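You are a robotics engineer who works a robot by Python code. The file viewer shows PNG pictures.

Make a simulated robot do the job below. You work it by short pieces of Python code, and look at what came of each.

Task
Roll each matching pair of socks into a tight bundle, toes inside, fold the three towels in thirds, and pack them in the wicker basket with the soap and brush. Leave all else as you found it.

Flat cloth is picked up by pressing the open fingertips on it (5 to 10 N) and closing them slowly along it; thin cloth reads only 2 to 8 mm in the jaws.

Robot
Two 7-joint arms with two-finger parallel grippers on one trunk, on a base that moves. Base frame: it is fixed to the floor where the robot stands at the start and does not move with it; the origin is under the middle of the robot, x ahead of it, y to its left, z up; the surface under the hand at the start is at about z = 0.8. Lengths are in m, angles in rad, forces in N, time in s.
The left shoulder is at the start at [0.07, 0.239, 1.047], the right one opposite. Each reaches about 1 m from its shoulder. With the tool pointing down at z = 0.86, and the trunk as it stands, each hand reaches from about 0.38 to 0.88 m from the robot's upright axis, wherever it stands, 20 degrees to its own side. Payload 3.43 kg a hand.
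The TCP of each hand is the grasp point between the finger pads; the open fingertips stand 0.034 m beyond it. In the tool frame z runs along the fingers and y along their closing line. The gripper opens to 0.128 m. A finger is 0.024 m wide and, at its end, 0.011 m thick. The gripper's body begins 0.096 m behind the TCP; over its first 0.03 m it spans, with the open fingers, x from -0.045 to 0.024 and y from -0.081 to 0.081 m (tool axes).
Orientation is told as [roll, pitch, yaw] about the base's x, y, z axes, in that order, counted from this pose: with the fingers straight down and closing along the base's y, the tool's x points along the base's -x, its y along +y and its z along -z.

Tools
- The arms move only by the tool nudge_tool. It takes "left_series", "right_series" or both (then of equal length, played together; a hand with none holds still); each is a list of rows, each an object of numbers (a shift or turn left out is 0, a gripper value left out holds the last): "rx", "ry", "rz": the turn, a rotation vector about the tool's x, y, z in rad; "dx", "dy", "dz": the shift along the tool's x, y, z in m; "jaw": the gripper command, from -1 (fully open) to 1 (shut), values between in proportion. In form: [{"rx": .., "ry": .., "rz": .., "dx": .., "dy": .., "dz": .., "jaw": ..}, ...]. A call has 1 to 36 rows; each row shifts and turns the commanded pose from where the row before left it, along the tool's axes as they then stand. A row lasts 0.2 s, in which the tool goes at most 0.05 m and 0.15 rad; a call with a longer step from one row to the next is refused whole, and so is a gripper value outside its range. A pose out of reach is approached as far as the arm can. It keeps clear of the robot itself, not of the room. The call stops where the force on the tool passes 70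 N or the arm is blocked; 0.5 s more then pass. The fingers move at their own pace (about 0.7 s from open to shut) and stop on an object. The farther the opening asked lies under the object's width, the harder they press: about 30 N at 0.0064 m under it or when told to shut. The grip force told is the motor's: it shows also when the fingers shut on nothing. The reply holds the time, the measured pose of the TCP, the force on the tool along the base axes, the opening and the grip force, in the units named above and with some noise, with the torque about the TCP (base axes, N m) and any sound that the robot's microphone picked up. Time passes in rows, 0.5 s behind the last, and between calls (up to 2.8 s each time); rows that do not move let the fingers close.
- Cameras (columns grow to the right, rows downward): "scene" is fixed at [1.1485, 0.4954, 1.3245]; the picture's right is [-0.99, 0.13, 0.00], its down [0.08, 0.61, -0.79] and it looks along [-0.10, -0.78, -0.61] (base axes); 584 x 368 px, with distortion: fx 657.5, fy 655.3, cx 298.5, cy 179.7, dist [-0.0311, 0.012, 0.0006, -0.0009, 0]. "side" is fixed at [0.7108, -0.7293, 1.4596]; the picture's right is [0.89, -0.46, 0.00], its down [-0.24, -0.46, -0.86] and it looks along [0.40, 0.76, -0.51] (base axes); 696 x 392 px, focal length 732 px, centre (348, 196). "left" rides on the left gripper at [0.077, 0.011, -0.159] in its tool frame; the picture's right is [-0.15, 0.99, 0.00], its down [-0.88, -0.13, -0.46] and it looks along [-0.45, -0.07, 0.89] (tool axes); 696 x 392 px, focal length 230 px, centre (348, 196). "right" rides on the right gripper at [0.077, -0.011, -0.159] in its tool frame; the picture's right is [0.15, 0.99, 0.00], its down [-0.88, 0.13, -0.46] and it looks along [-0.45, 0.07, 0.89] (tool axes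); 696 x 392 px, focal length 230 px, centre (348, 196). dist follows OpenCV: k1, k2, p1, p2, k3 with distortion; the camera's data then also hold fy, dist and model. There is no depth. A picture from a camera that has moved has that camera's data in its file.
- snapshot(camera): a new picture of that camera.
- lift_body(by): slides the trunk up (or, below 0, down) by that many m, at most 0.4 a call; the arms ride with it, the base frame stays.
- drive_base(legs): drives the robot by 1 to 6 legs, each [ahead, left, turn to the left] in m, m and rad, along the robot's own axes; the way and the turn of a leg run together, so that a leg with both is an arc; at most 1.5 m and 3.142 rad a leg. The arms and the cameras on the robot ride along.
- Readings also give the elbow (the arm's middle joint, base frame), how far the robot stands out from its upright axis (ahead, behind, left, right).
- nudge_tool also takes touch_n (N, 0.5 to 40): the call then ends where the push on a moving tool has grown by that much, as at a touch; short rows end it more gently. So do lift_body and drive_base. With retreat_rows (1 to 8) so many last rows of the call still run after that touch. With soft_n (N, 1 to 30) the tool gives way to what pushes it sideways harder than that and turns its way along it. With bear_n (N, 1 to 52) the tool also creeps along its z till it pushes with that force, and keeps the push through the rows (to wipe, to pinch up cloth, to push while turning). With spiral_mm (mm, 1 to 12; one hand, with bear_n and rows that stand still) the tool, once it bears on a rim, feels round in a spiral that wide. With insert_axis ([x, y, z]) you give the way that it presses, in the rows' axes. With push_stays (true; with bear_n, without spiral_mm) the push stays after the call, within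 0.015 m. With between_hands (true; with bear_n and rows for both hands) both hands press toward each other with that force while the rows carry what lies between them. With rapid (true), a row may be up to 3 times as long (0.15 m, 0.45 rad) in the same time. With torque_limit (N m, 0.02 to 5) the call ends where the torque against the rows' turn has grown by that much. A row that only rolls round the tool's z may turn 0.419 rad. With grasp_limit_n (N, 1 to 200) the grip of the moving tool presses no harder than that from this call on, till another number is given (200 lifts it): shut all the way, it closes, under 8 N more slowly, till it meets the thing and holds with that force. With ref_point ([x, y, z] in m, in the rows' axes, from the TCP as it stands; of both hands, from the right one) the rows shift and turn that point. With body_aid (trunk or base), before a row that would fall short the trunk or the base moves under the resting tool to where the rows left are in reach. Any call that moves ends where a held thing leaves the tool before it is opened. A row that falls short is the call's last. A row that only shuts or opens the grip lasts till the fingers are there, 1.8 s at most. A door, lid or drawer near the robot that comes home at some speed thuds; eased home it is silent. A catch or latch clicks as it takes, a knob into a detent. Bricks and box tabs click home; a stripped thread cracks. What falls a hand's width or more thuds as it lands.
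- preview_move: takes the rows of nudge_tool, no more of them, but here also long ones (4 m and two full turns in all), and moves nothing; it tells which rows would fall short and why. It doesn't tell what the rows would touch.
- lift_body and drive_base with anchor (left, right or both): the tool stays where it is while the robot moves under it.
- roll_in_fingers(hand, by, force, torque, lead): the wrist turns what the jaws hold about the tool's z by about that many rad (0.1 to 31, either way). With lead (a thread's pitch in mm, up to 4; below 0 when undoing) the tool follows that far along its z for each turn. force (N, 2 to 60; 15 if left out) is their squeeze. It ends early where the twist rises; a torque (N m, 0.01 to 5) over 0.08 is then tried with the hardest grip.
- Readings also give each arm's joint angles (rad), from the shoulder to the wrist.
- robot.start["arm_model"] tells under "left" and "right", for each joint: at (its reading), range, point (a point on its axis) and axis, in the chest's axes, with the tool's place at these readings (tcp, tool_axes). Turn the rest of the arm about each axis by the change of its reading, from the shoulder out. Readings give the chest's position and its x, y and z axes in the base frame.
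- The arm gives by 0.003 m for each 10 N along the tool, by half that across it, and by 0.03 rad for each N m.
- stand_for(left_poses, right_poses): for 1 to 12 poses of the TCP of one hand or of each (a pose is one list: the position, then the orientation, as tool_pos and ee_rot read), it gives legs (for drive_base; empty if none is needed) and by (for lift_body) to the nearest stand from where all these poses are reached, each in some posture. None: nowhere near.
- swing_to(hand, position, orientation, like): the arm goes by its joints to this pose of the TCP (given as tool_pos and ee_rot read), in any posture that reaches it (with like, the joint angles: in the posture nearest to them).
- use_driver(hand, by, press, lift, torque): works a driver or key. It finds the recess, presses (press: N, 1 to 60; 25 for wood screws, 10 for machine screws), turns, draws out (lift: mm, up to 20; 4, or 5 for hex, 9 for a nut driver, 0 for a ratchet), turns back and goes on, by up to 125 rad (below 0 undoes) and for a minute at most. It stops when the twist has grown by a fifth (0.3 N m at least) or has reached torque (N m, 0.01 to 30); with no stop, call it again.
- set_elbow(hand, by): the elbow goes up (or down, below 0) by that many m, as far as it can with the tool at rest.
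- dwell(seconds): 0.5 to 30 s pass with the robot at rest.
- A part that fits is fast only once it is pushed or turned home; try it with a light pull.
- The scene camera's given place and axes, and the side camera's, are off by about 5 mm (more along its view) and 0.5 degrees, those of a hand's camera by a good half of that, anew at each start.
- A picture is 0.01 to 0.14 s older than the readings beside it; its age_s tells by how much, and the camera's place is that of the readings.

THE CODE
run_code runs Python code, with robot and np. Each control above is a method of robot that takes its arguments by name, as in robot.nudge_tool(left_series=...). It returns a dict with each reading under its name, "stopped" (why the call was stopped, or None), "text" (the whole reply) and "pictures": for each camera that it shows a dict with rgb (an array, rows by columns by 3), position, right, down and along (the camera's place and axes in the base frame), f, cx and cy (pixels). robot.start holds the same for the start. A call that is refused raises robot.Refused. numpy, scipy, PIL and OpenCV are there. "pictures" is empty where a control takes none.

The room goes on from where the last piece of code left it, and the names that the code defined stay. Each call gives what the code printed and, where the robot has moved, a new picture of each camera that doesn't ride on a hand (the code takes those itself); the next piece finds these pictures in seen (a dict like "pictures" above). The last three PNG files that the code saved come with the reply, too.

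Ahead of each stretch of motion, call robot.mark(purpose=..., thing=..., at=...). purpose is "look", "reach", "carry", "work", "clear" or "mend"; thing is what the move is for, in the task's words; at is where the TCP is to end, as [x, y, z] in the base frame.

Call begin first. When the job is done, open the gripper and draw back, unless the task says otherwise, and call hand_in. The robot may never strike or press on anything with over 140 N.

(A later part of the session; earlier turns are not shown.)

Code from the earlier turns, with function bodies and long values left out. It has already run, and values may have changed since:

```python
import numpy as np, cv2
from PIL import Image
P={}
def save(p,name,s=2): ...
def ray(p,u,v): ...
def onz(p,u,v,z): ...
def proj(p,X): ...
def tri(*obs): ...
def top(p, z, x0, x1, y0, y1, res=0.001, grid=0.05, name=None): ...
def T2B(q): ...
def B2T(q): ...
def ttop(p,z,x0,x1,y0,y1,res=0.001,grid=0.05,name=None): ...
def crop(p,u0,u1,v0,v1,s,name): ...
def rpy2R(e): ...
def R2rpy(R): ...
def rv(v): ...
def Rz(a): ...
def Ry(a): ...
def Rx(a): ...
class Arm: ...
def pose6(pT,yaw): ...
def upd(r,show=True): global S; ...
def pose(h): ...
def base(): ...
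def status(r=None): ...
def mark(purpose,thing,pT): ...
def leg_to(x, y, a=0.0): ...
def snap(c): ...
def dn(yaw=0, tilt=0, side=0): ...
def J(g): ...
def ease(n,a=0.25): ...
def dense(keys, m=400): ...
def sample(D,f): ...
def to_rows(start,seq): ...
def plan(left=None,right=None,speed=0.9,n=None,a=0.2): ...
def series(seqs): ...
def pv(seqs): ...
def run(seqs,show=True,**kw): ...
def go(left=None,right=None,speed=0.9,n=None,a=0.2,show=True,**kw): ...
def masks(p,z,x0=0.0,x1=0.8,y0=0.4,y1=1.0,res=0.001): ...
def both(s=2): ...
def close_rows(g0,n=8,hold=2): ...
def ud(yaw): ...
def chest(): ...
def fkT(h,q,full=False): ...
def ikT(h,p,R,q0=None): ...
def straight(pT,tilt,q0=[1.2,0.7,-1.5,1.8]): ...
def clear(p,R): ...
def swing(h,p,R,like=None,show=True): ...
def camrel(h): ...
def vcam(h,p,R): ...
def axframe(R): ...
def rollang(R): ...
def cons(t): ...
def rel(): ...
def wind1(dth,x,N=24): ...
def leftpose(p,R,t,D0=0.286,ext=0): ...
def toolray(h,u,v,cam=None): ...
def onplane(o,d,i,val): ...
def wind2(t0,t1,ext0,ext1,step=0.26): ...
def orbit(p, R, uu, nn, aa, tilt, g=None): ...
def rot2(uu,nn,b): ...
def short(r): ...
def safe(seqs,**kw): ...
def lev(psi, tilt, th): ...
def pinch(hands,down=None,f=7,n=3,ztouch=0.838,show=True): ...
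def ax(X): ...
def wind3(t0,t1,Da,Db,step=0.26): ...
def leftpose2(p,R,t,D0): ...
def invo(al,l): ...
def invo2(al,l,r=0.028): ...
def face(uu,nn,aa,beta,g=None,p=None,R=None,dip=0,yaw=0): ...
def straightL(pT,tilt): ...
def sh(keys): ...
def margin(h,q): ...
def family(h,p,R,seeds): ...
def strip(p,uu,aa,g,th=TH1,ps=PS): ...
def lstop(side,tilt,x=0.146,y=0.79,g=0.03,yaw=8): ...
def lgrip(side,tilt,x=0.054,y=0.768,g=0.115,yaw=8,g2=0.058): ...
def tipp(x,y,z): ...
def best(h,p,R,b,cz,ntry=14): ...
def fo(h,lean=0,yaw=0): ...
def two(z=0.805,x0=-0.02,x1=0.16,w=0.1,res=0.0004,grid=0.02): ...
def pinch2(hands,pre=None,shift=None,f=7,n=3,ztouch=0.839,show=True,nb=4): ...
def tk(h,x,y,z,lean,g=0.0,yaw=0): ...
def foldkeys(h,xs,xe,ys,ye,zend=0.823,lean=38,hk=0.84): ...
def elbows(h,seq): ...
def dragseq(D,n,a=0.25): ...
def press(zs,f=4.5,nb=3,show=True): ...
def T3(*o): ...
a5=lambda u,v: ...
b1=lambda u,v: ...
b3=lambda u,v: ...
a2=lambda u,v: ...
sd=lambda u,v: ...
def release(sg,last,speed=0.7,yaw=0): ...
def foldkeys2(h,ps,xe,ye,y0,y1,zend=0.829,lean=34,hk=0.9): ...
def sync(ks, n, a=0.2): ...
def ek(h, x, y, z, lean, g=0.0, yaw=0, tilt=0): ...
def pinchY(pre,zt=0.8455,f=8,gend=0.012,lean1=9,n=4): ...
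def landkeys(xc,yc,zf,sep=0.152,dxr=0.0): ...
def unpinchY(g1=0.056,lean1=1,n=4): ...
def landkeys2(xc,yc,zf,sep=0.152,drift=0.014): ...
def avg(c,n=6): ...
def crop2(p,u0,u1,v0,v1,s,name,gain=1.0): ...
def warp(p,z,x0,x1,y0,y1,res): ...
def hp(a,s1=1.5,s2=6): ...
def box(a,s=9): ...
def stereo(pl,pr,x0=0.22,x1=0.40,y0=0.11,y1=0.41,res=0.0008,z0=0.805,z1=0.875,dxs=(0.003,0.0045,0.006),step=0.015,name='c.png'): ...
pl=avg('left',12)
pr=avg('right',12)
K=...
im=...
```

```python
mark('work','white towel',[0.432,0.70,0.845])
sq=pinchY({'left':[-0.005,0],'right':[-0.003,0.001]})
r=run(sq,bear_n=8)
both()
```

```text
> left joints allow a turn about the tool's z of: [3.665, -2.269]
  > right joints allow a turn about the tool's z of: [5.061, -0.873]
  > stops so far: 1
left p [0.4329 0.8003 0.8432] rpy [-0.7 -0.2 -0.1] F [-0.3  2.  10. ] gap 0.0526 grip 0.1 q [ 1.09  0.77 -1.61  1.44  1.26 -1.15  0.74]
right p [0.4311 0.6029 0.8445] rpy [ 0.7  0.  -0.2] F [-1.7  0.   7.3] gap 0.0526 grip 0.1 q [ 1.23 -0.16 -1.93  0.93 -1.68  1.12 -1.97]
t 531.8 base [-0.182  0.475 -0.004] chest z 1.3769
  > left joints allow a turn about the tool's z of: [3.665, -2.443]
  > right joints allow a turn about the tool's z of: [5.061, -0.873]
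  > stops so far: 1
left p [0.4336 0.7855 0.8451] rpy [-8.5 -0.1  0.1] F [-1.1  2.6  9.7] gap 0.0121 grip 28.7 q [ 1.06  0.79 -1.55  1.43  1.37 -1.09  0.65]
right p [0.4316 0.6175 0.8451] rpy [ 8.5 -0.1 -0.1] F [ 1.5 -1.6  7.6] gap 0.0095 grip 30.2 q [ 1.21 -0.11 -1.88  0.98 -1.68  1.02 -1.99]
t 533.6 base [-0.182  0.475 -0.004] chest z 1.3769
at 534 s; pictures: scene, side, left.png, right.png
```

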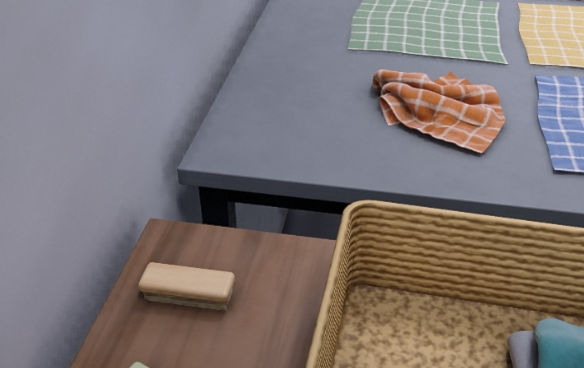

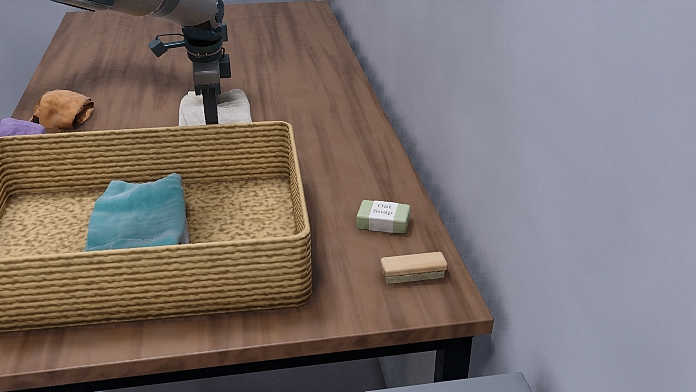

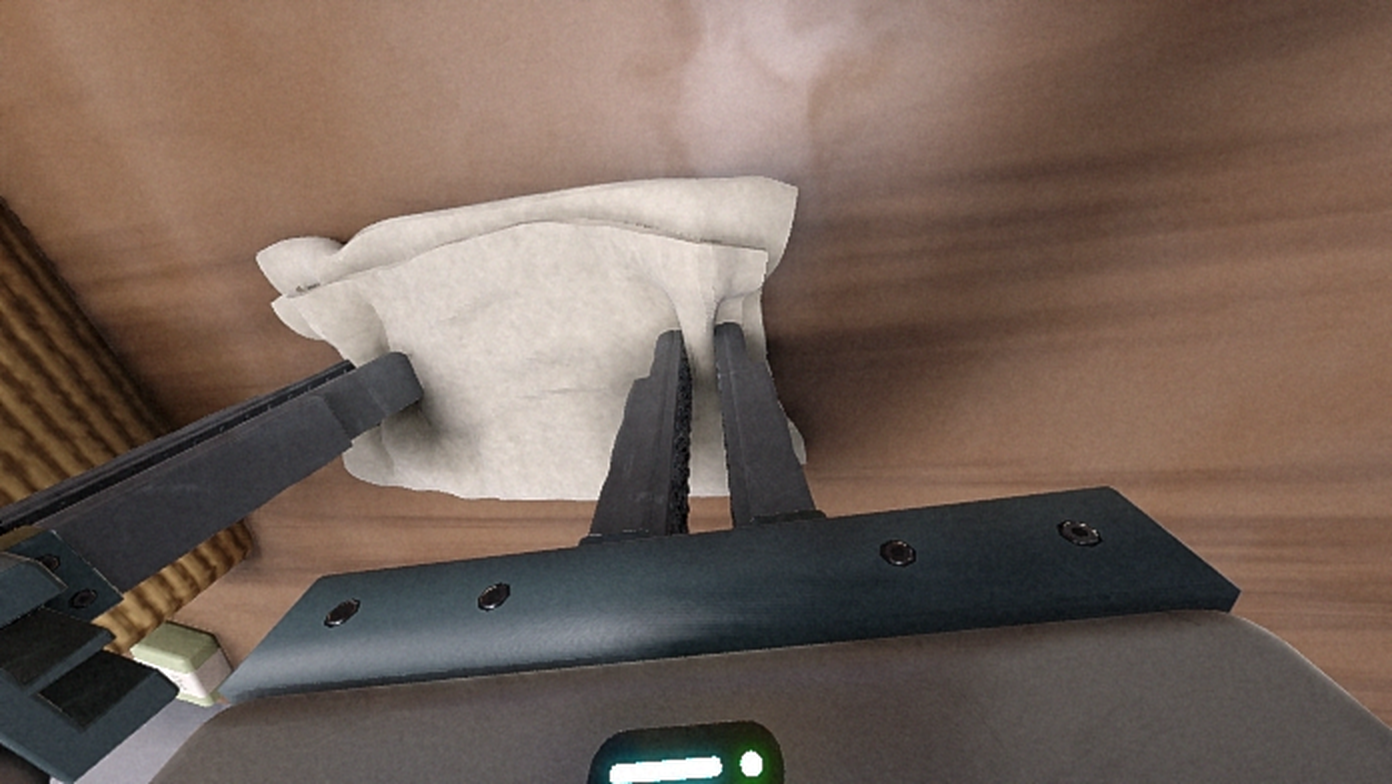

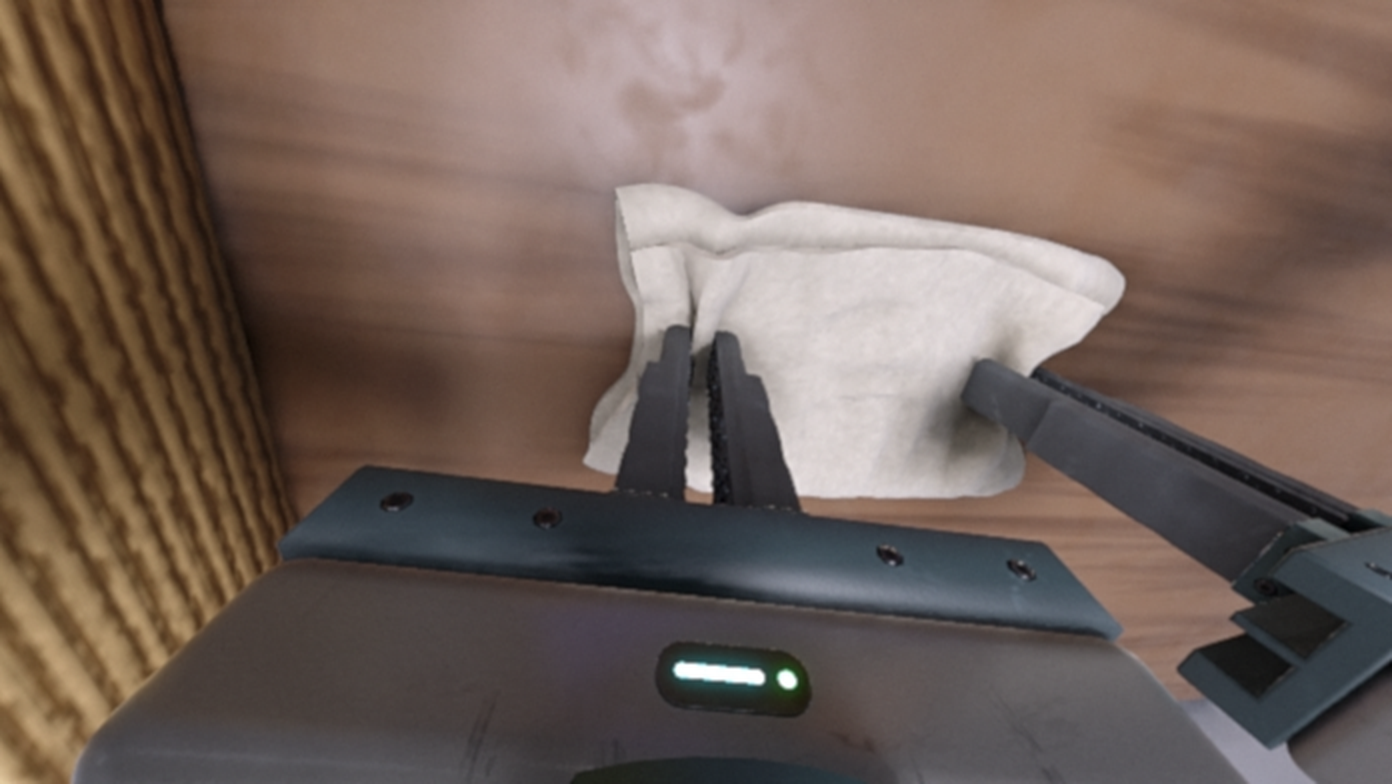

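```python
mark('carry','white towel',[0.465,0.26,0.86])
K={h:[ek(h,0.433,0.7015+s*0.075,0.86,13),ek(h,0.44,0.69+s*0.071,0.945,17),ek(h,0.452,0.65+s*0.070,0.995,18)] for h,s in(('left',1),('right',-1))}
r=safe(plan(**K,speed=0.55))
both();snap('side');crop2(P['side'],150,290,0,110,7,'a.png')
```

```text
preview 10 rows: every row is in reach
  > left joints allow a turn about the tool's z of: [3.665, -2.269]
  > right joints allow a turn about the tool's z of: [4.887, -1.047]
  > stops so far: 1
left p [0.4504 0.7312 1.024 ] rpy [-18.2   0.1  -0.2] F [-1.1  0.3 -1.6] gap 0.0117 grip 27.5 q [ 1.24  0.86 -1.41  1.63  1.59 -1.28  0.72]
right p [0.4522 0.5704 1.0248] rpy [18.1  0.2  0.1] F [-0.1  0.5  0.9] gap 0.0088 grip 29.5 q [ 1.44  0.17 -1.72  1.4  -1.56  1.08 -1.93]
t 536.1 base [-0.182  0.475 -0.004] chest z 1.3777
at 536 s; pictures: scene, side, left.png, right.png, a.png
```

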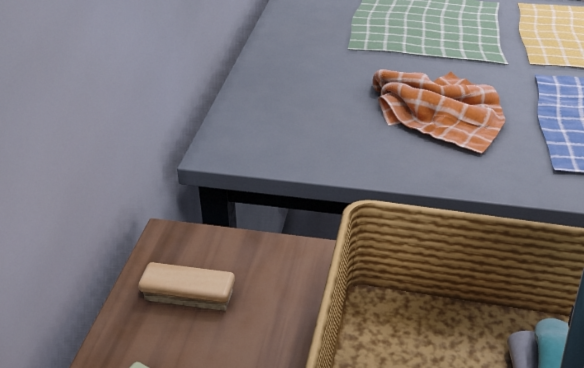

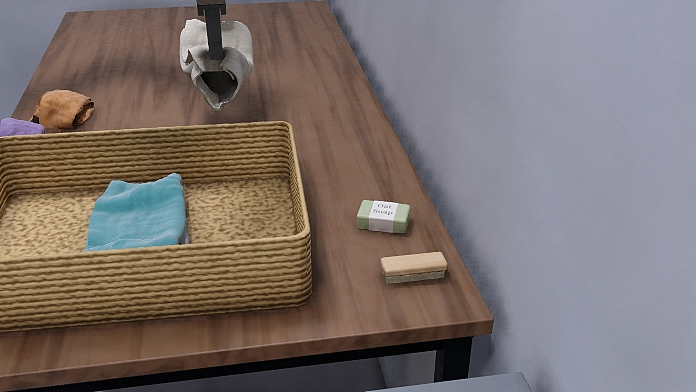

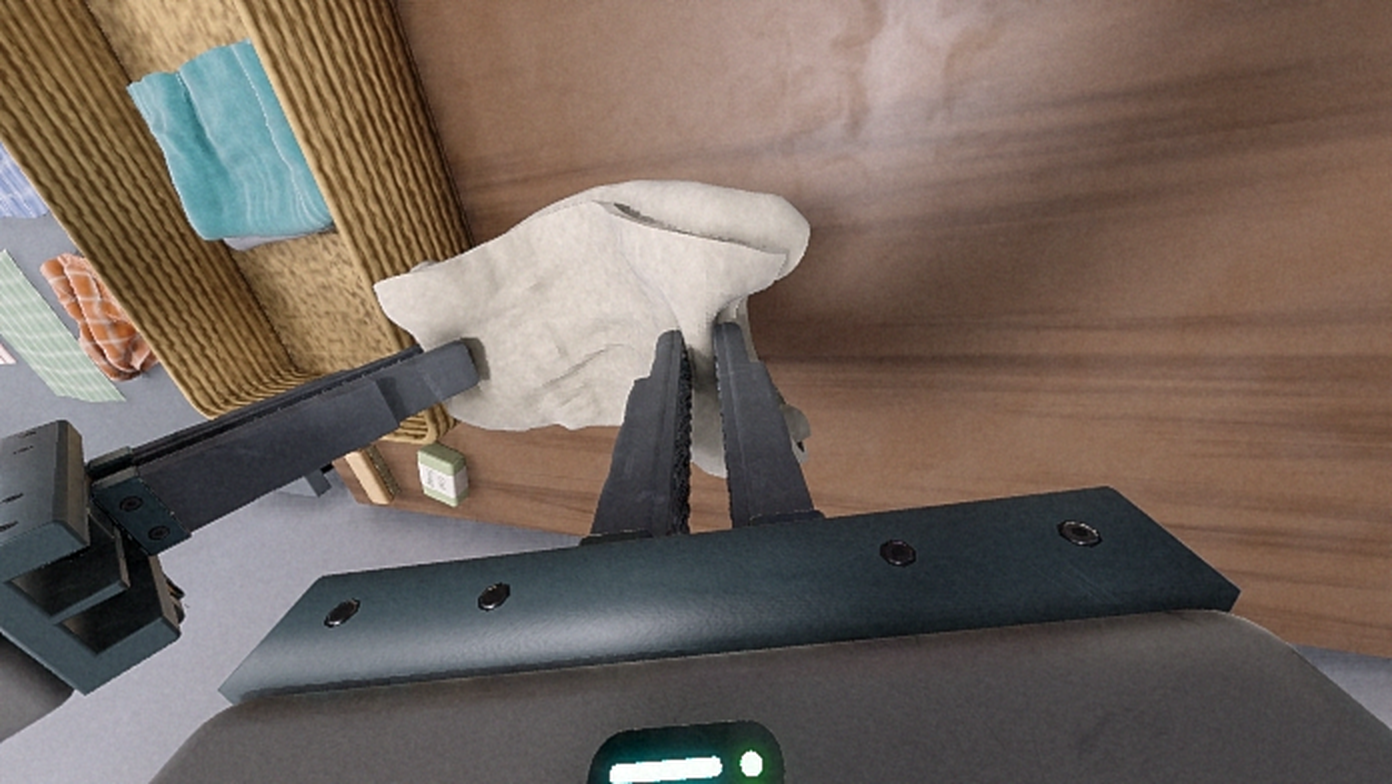

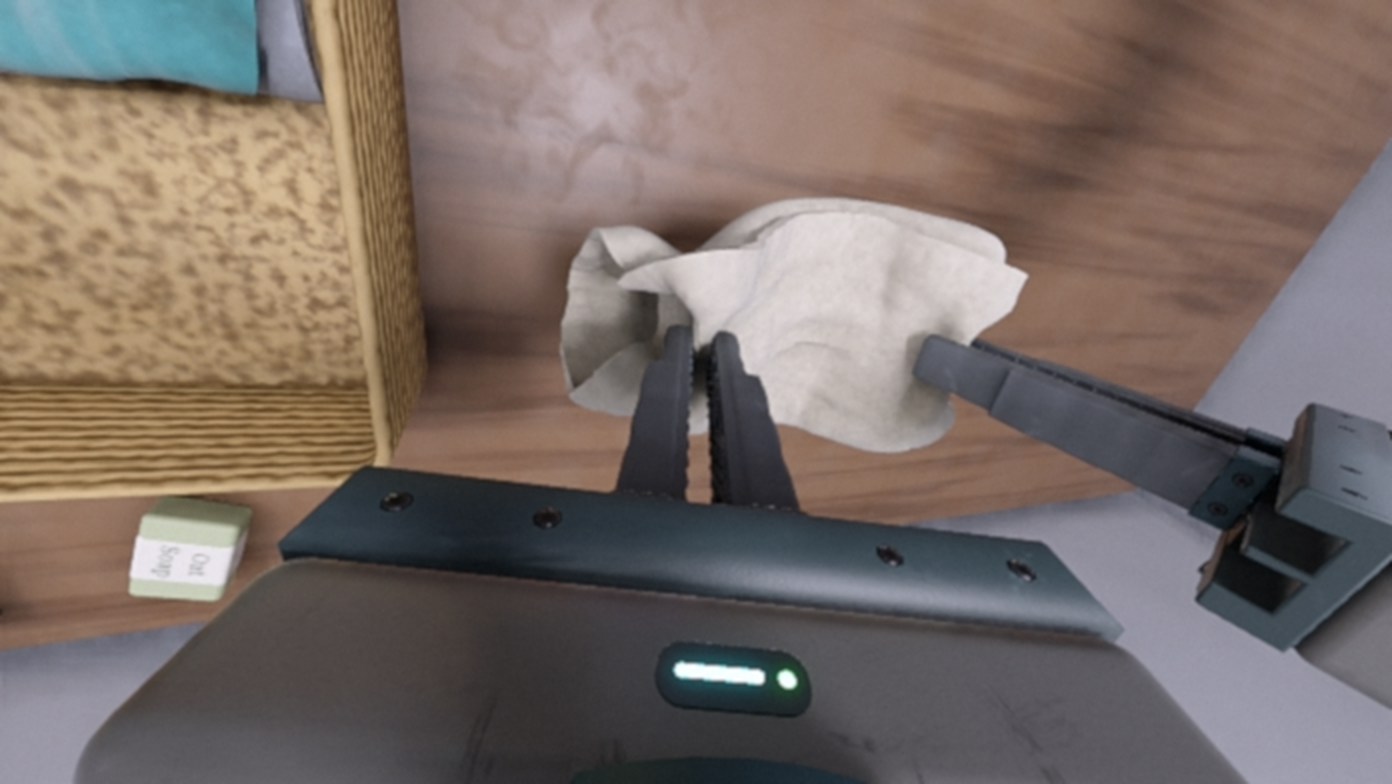

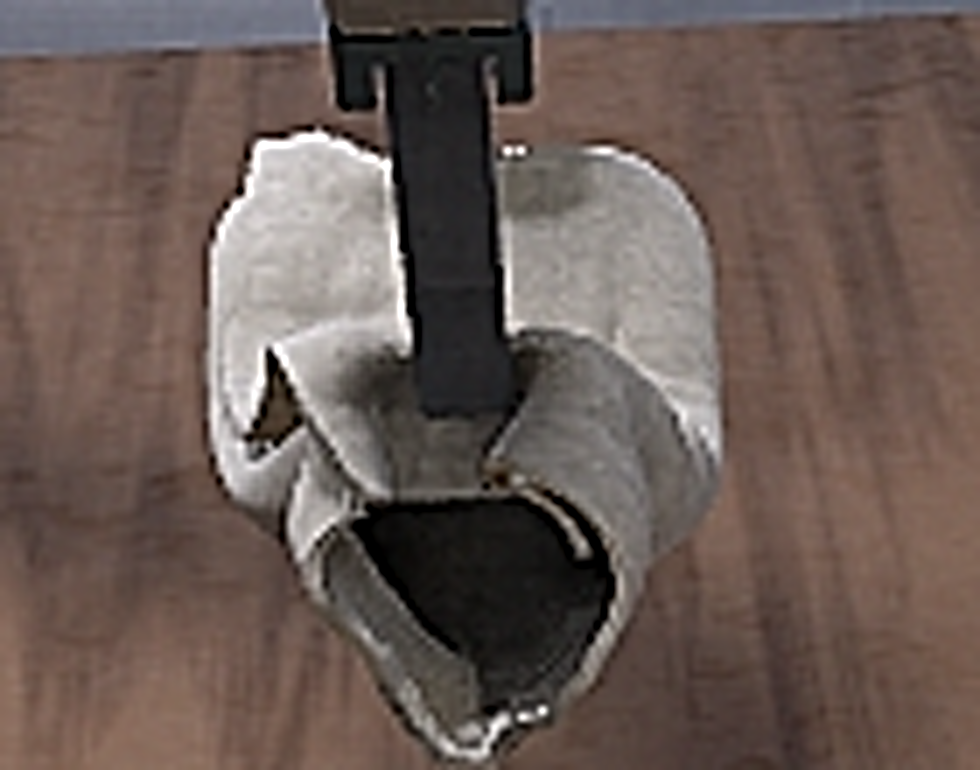

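```python
for uv in[(286,198),(282,170),(283,150)]:
    print(T3((P['side'],150+470/7,750/7),(P['right'],*uv)))
print(T3((P['side'],150+315/7,560/7),(P['right'],298,115)))
im=ttop(P['right'],0.807,0.3,0.62,0.2,0.52,res=0.0005,grid=0.02);Image.fromarray(im).save('a.png')
im=ttop(P['scene'],0.807,0.3,0.62,0.0,0.32,res=0.0005,grid=0.02);Image.fromarray(im).save('b.png')
im=ttop(P['right'],0.92,0.3,0.62,0.2,0.72,res=0.0005,grid=0.02);Image.fromarray(im).save('c.png')
```

```text
(array([0.472, 0.525, 0.931]), [14.3, 29.1])
(array([0.46 , 0.526, 0.92 ]), [8.1, 15.3])
(array([0.45 , 0.53 , 0.913]), [3.1, 5.6])
(array([0.409, 0.539, 0.963]), [0.1, 0.3])
at 536 s; pictures: a.png, b.png, c.png
```

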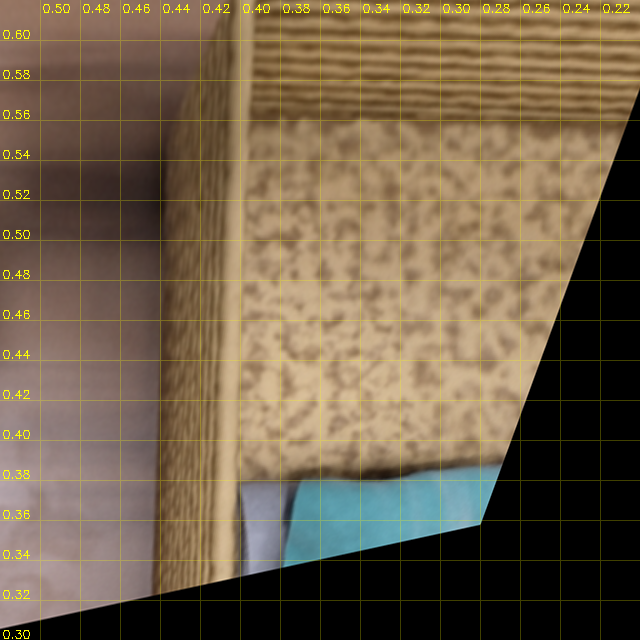

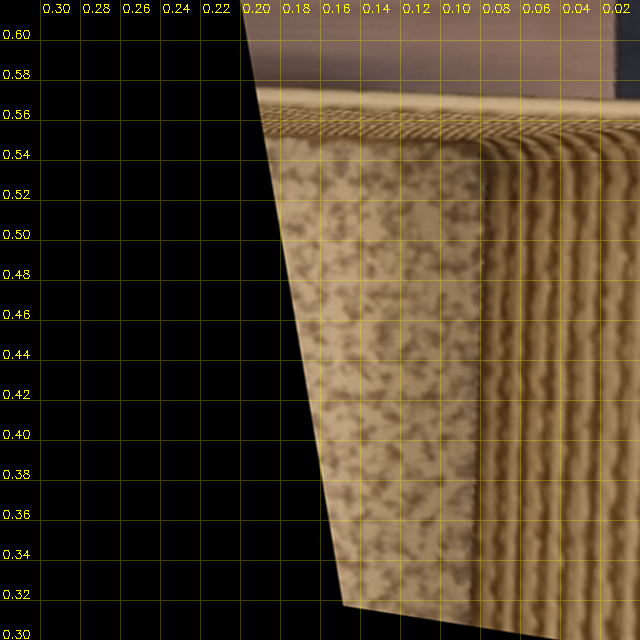

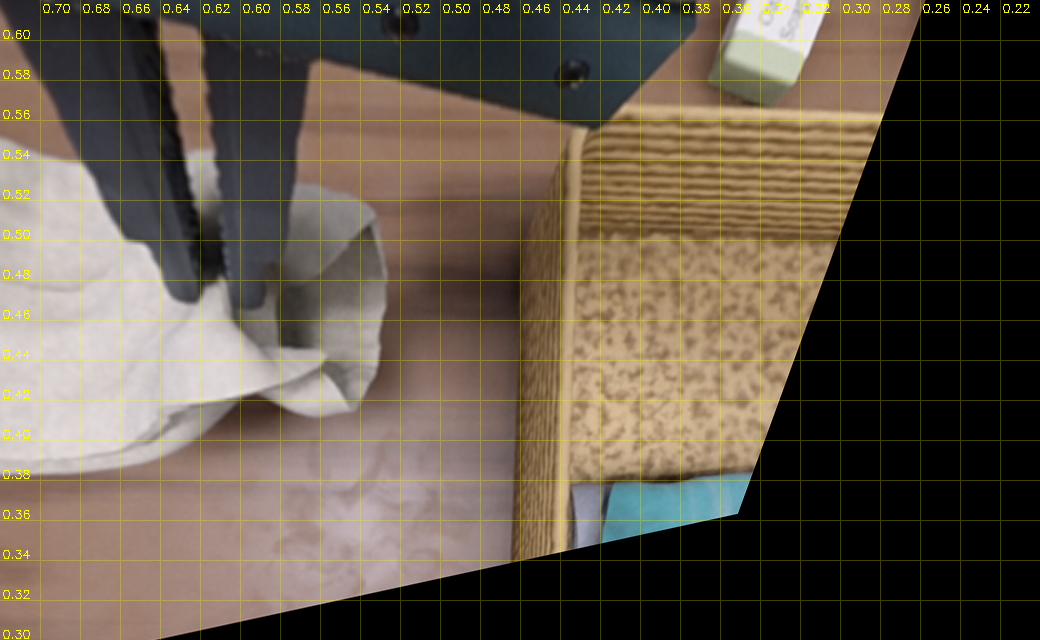

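```python
xc=0.467
K={h:[ek(h,0.46,0.58+s*0.07,1.035,18),ek(h,xc,0.36+s*0.07,1.035,18),ek(h,xc,0.255+s*0.07,0.99,18),ek(h,xc,0.238+s*0.072,0.93,15),ek(h,xc,0.241+s*0.074,0.888,13),ek(h,xc,0.254+s*0.075,0.862,11)] for h,s in(('left',1),('right',-1))}
sq=plan(**K,speed=0.55)
r=pv(sq);print(short(r))
if short(r): print(r['text'])
else:
    r=run(sq)
    both()
```

```text
preview 26 rows: every row is in reach
False
  > left joints allow a turn about the tool's z of: [4.014, -1.92]
  > right joints allow a turn about the tool's z of: [5.585, -0.349]
  > stops so far: 1
left p [0.4663 0.3344 0.8949] rpy [-11.2  -0.2   0. ] F [-0.6 -0.5 -0.7] gap 0.0117 grip 28.1 q [ 1.18 -0.04 -1.62  1.    1.34 -1.17  1.07]
right p [0.468  0.1722 0.894 ] rpy [11.3 -0.2  0.2] F [0.2 0.8 0.8] gap 0.0086 grip 29.3 q [ 1.27  0.76 -1.76  1.38 -1.55  1.02 -2.55]
t 542.9 base [-0.182  0.475 -0.004] chest z 1.3766
at 543 s; pictures: scene, side, left.png, right.png
```

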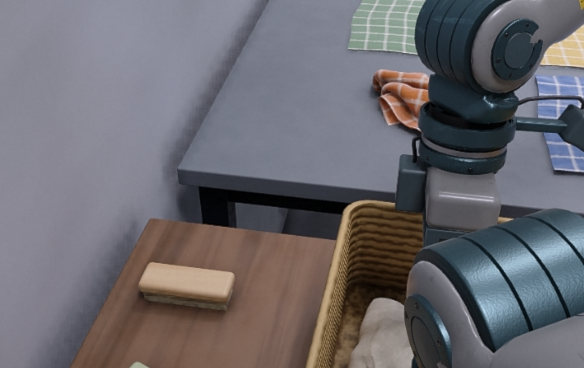

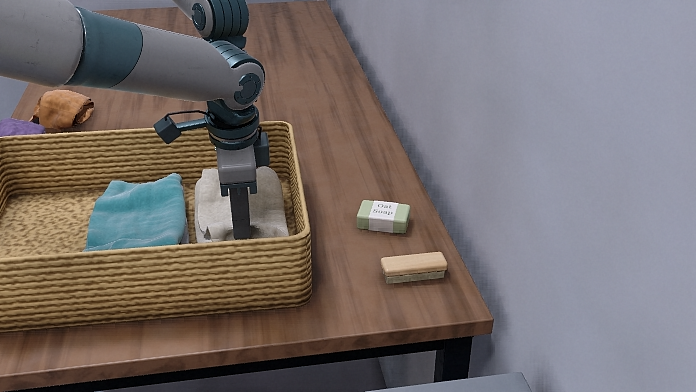

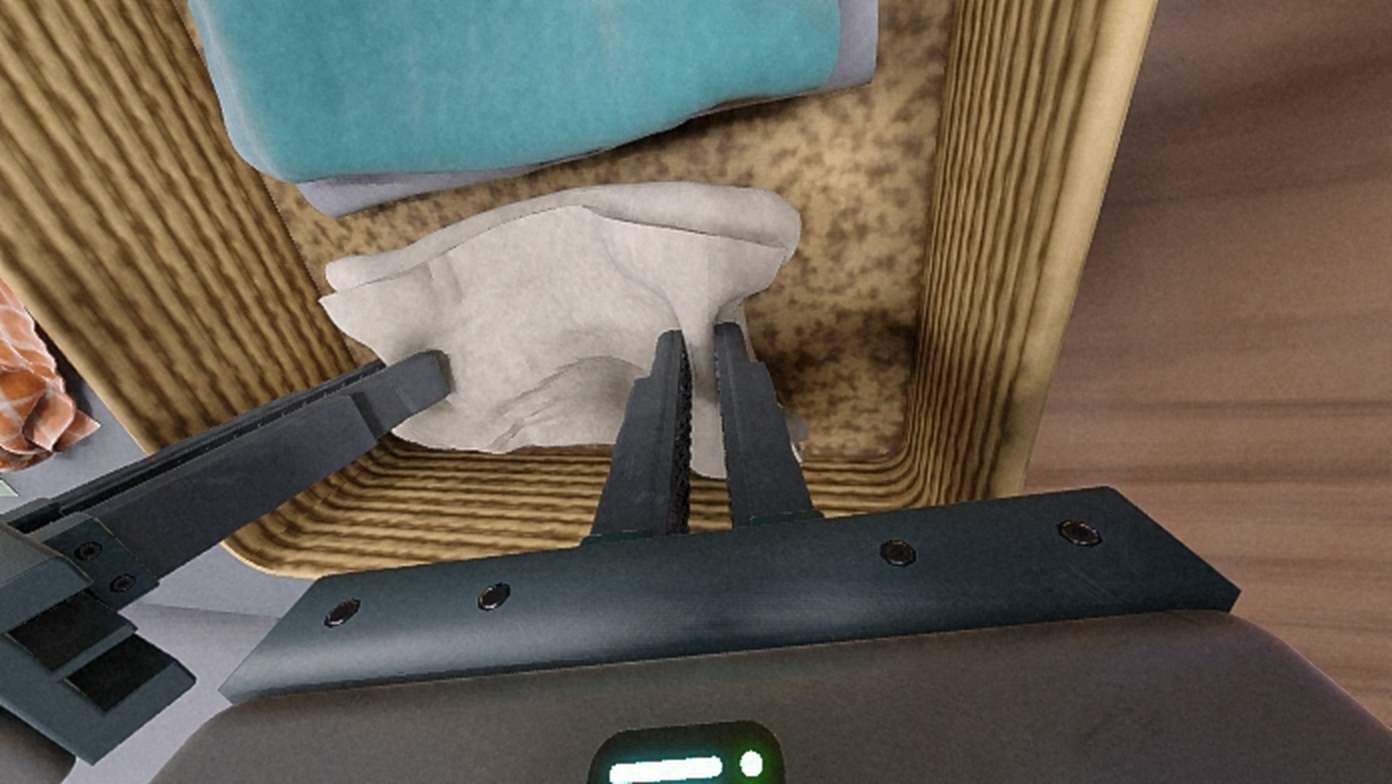

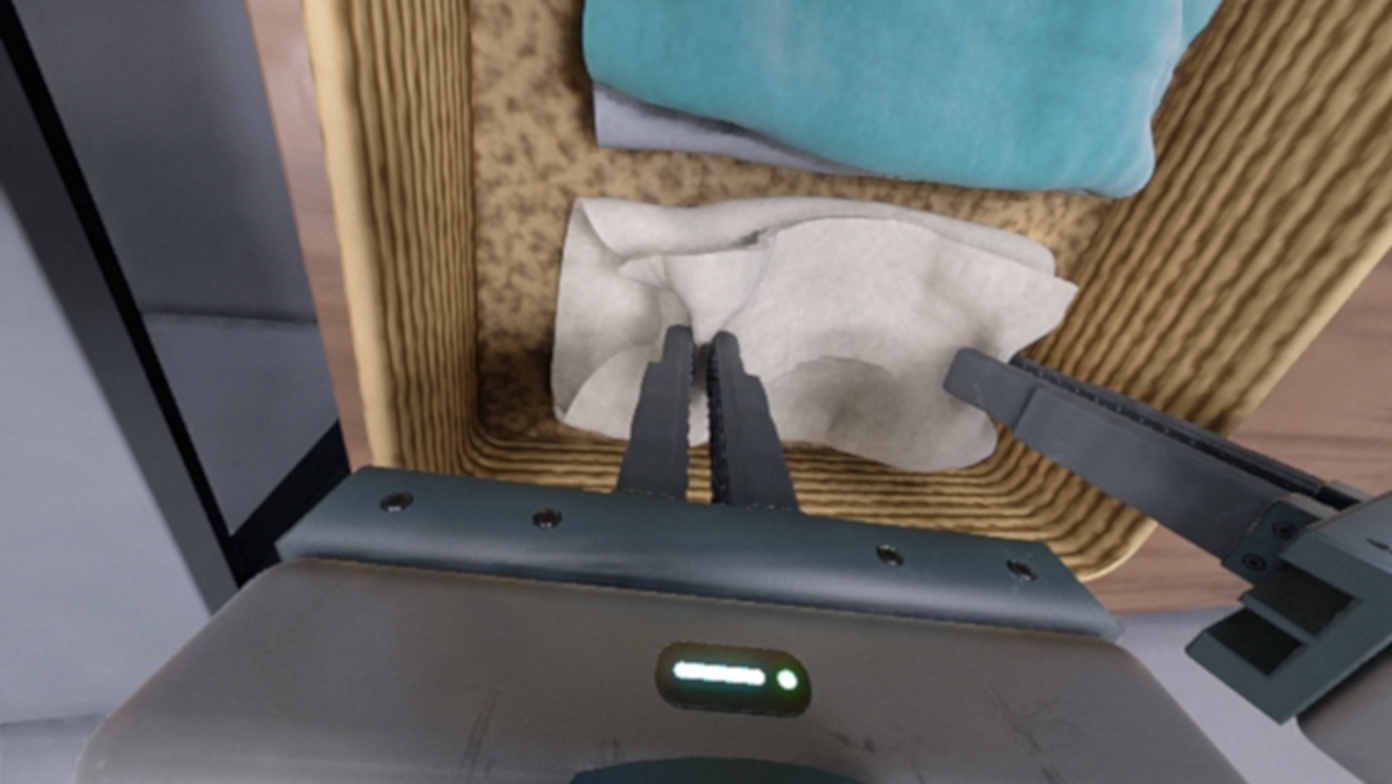

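```python
pl=avg('left',5);pr=avg('right',5)
crop2(pl,270,430,75,250,6,'a.png',1.2);crop2(pr,430,570,90,250,6,'b.png',1.1)
im=np.hstack([ttop(p,0.815,0.36,0.58,0.08,0.44,res=0.0005,grid=0.02) for p in(pl,pr)]);Image.fromarray(im).save('top.png')
```

```text
at 543 s; pictures: a.png, b.png, top.png
```

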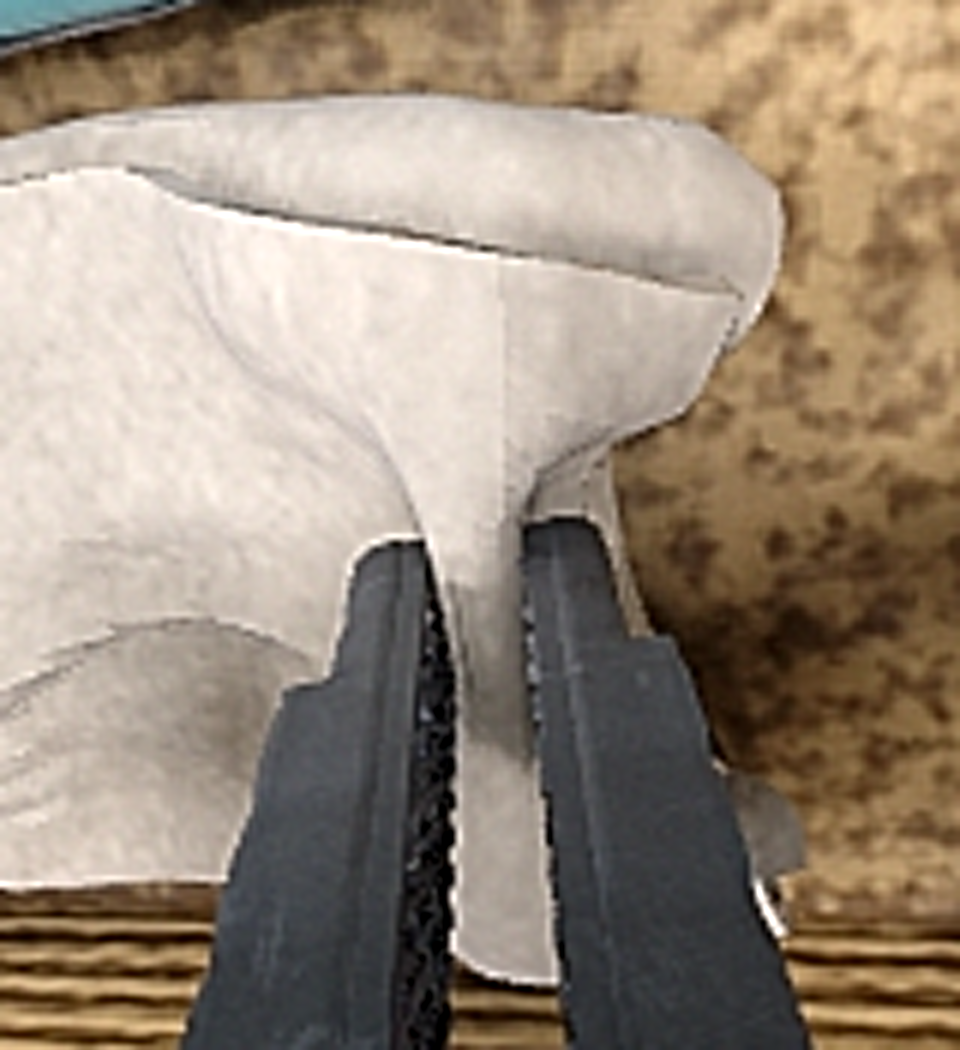

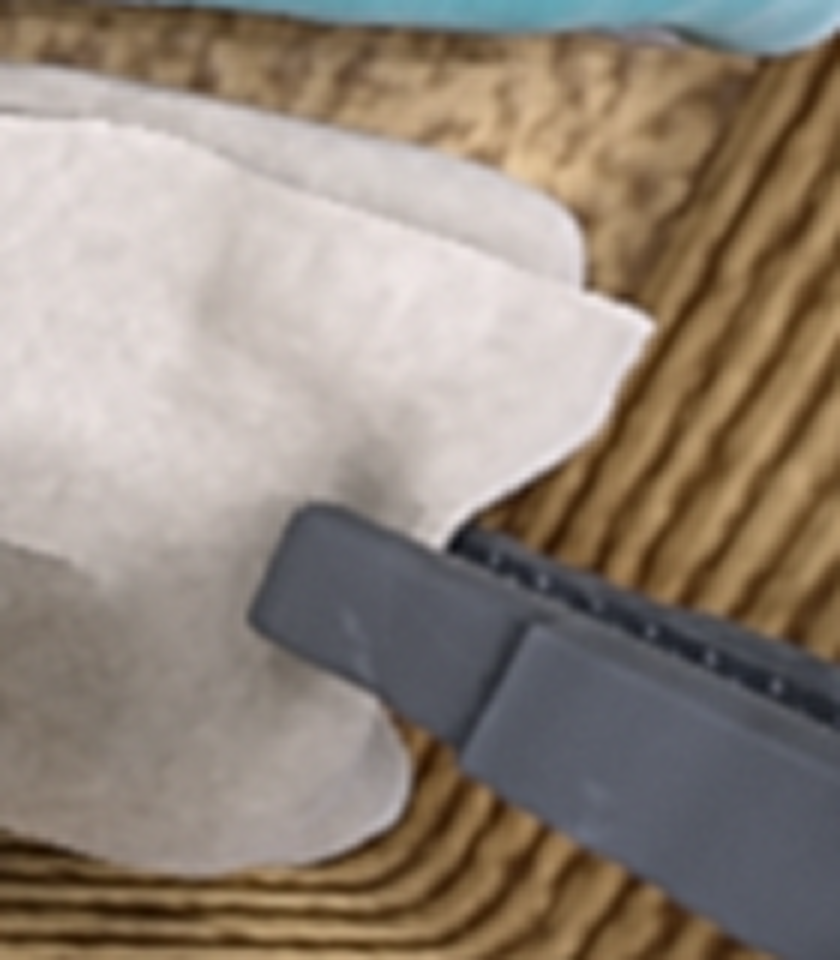

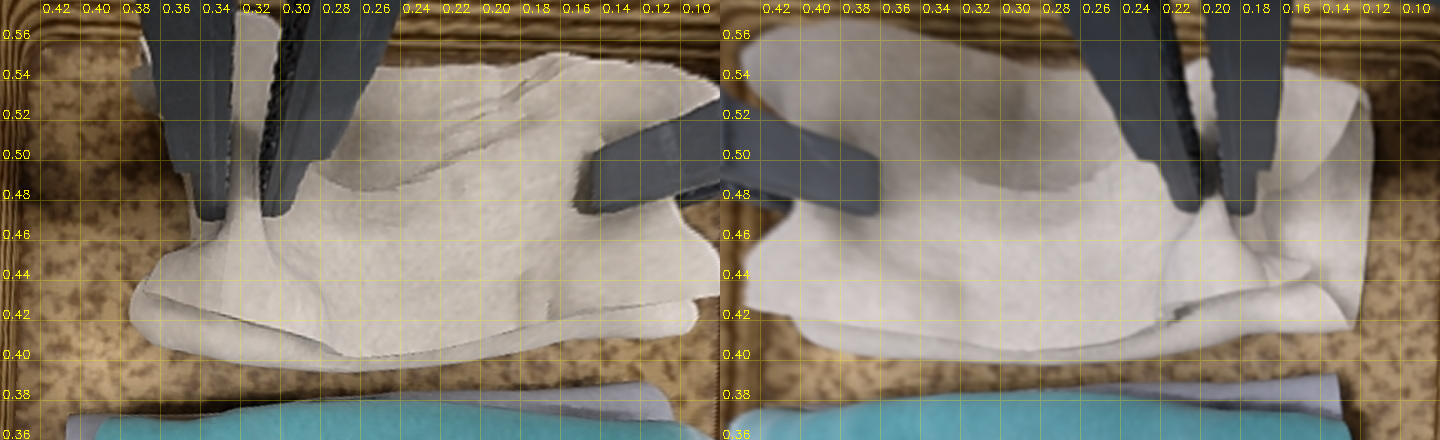

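```python
K={'left':[ek('left',xc,0.345,0.853,11),ek('left',xc,0.339,0.838,12),ek('left',xc,0.323,0.826,16),ek('left',xc,0.33,0.822,13),ek('left',xc,0.341,0.821,9)],
   'right':[ek('right',xc,0.19,0.848,11),ek('right',xc,0.189,0.835,12),ek('right',xc,0.187,0.825,15),ek('right',xc,0.186,0.822,13),ek('right',xc,0.185,0.821,9)]}
sa=plan(left=K['left'][:3],right=K['right'][:3],n=6)
r=safe(sa)
save(snap('left'),'l0.png',2)
r=safe(plan(left=K['left'][3:],right=K['right'][3:],n=3))
both()
```

```text
preview 6 rows: every row is in reach
  > left joints allow a turn about the tool's z of: [3.84, -2.094]
  > right joints allow a turn about the tool's z of: [5.76, -0.349]
  > stops so far: 1
left p [0.4666 0.333  0.8596] rpy [-15.5  -0.1  -0.1] F [-1.2  1.4  0.2] gap 0.0117 grip 27.2 q [ 1.11 -0.04 -1.59  0.94  1.34 -1.08  0.98]
right p [0.4672 0.1785 0.8603] rpy [15.1 -0.2  0. ] F [-0.6  0.7  5.8] gap 0.0086 grip 29.0 q [ 1.2   0.73 -1.73  1.3  -1.5   0.96 -2.65]
t 544.6 base [-0.182  0.475 -0.004] chest z 1.3766
preview 3 rows: every row is in reach
  > left joints allow a turn about the tool's z of: [4.014, -2.094]
  > right joints allow a turn about the tool's z of: [5.411, -0.349]
  > stops so far: 1
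left p [0.4672 0.3452 0.8556] rpy [-9.9  0.  -0.2] F [-0.6 -0.9  1.9] gap 0.0117 grip 27.2 q [ 1.13 -0.07 -1.62  0.9   1.32 -1.14  1.  ]
right p [0.4688 0.1788 0.8587] rpy [ 9.3 -0.1 -0.2] F [ 2.  -0.  12.9] gap 0.0086 grip 28.6 q [ 1.23  0.7  -1.78  1.31 -1.59  0.99 -2.53]
t 545.6 base [-0.182  0.475 -0.004] chest z 1.3767
at 546 s; pictures: scene, side, l0.png, left.png, right.png
```

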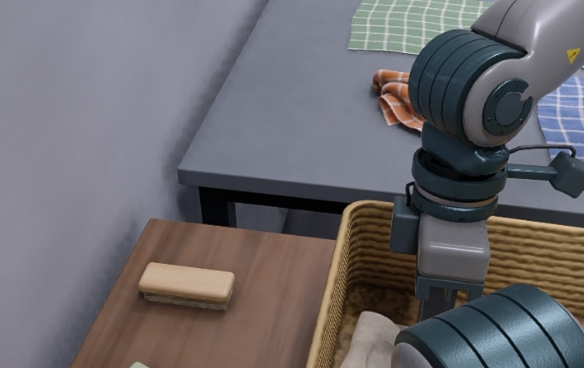

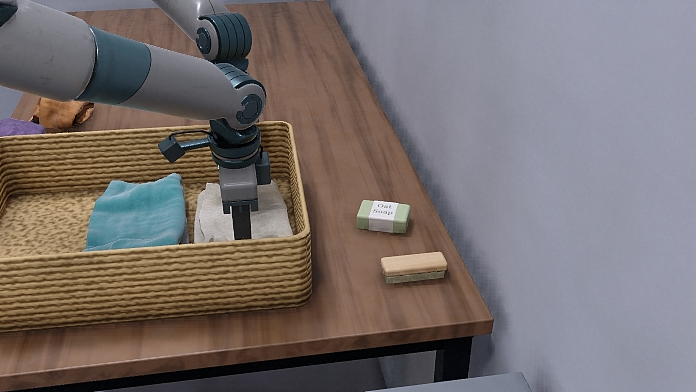

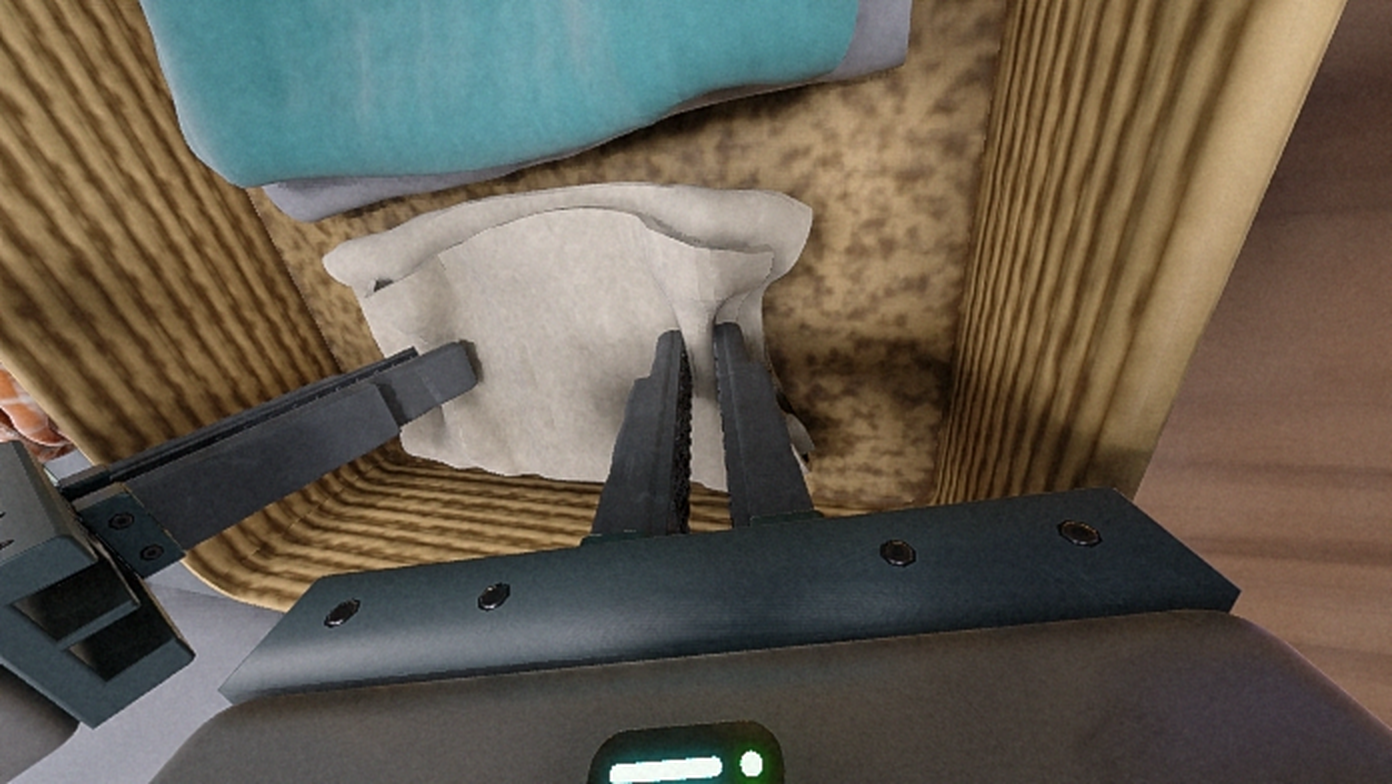

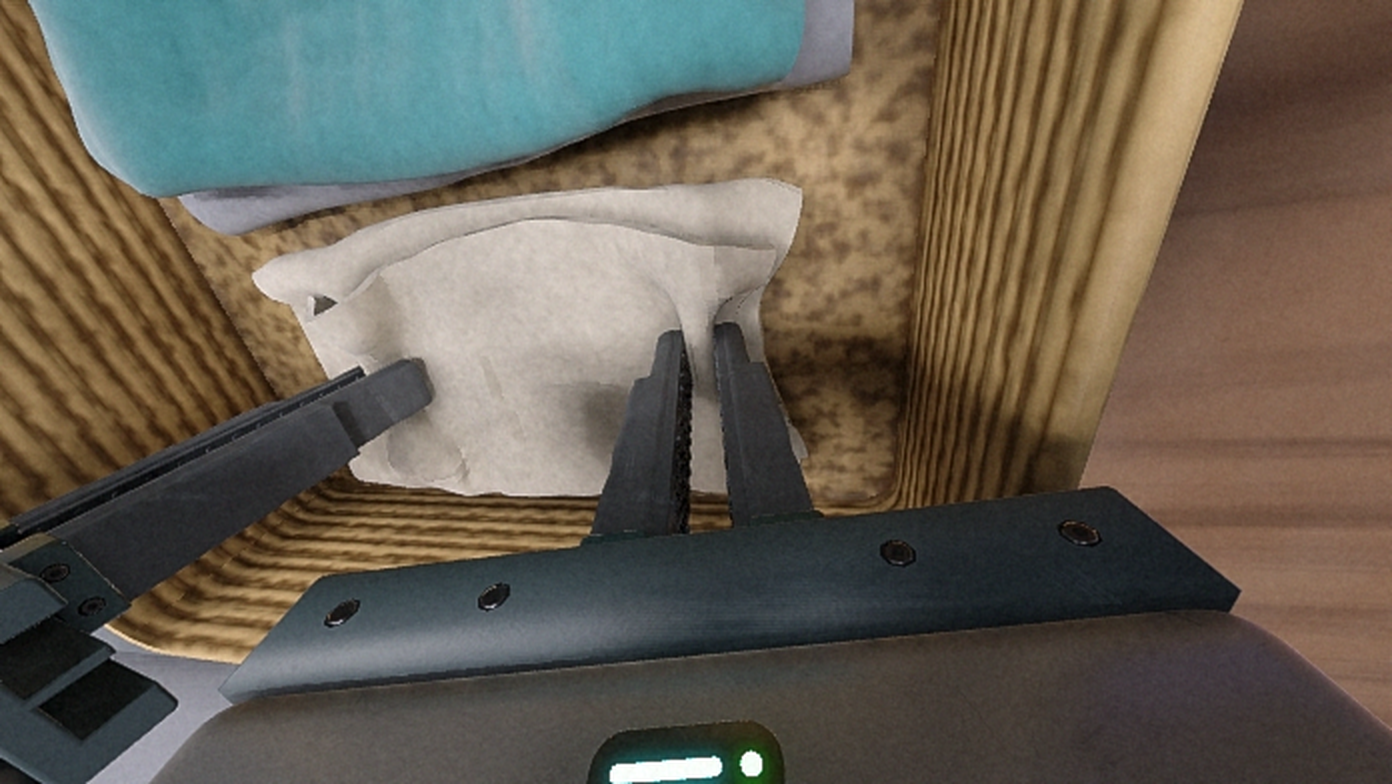

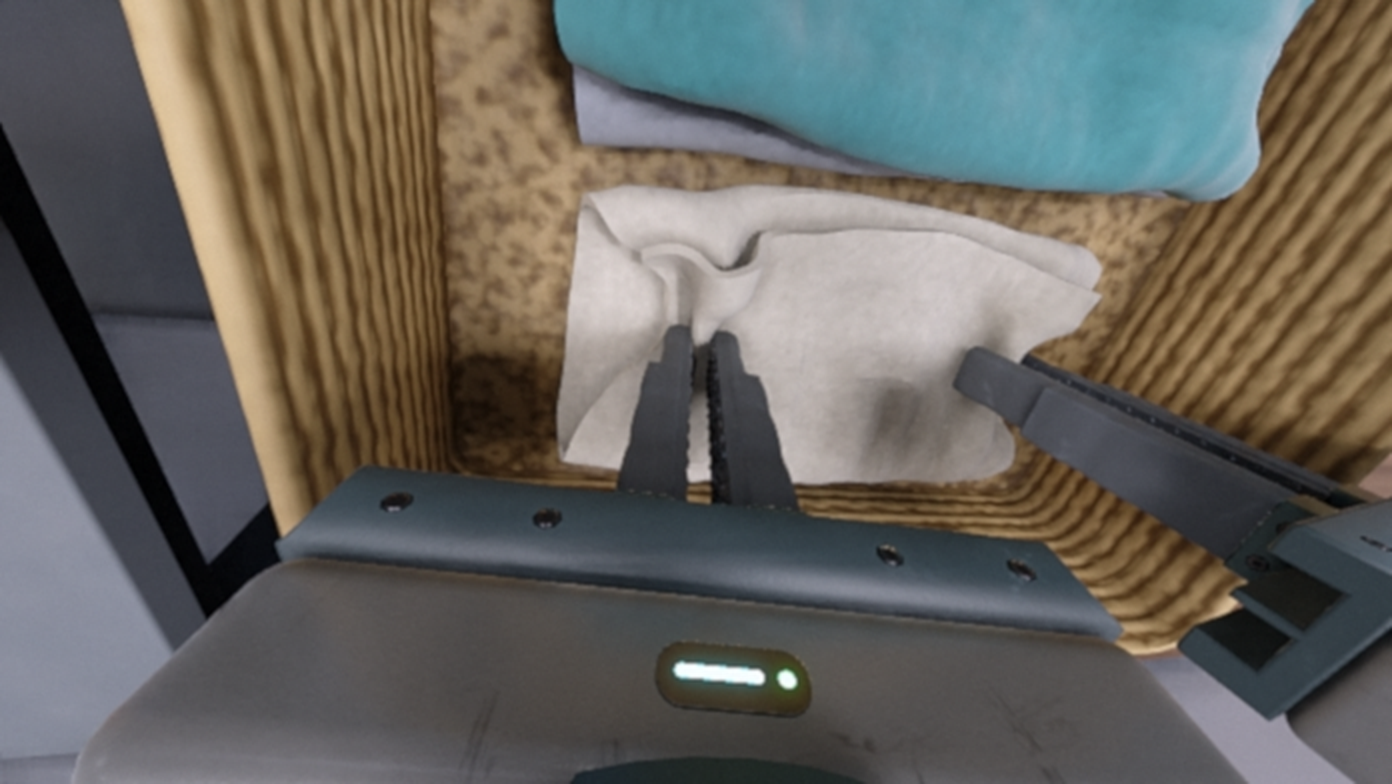

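```python
mark('clear','white towel',[0.467,0.36,0.855])
sq=unpinchY()
r=run({'left':sq['left']},bear_n=4.5)
save(snap('left'),'left.png',2)
b=base()
for ln in(-20,-30,-40):
    k=ek('right',xc,0.183,0.855,ln);print(ln,best('right',k[0],k[1],b,1.377))
```

```text
> left joints allow a turn about the tool's z of: [4.014, -2.094]
  > stops so far: 1
left p [0.4668 0.3623 0.8557] rpy [-0.5  0.1 -0.2] F [ 0.7 -0.6  0.4] gap 0.0561 grip 0.5 q [ 1.16 -0.13 -1.67  0.84  1.29 -1.26  1.03]
right p [0.469  0.1789 0.8587] rpy [ 9.2 -0.1 -0.2] F [ 2.4  0.2 13. ] gap 0.0086 grip 28.8 q [ 1.23  0.7  -1.78  1.32 -1.59  0.99 -2.53]
t 546.9 base [-0.182  0.475 -0.004] chest z 1.3766
-20 (np.float64(0.6233420571245338), array([ 1.33509455,  0.47729329, -1.94228794,  1.32859566, -1.88941691,  1.34749658, -2.14982166]))
-30 (np.float64(0.5356835257589112), array([ 1.32108039,  0.37905669, -1.98404469,  1.26609708, -1.95118721,  1.47144647, -2.08978997]))
-40 (np.float64(0.42713427770714096), array([ 1.29814972,  0.27339238, -2.04145131,  1.16978727, -1.99027151,  1.57999572, -2.0578109 ]))
at 547 s; pictures: scene, side, left.png
```

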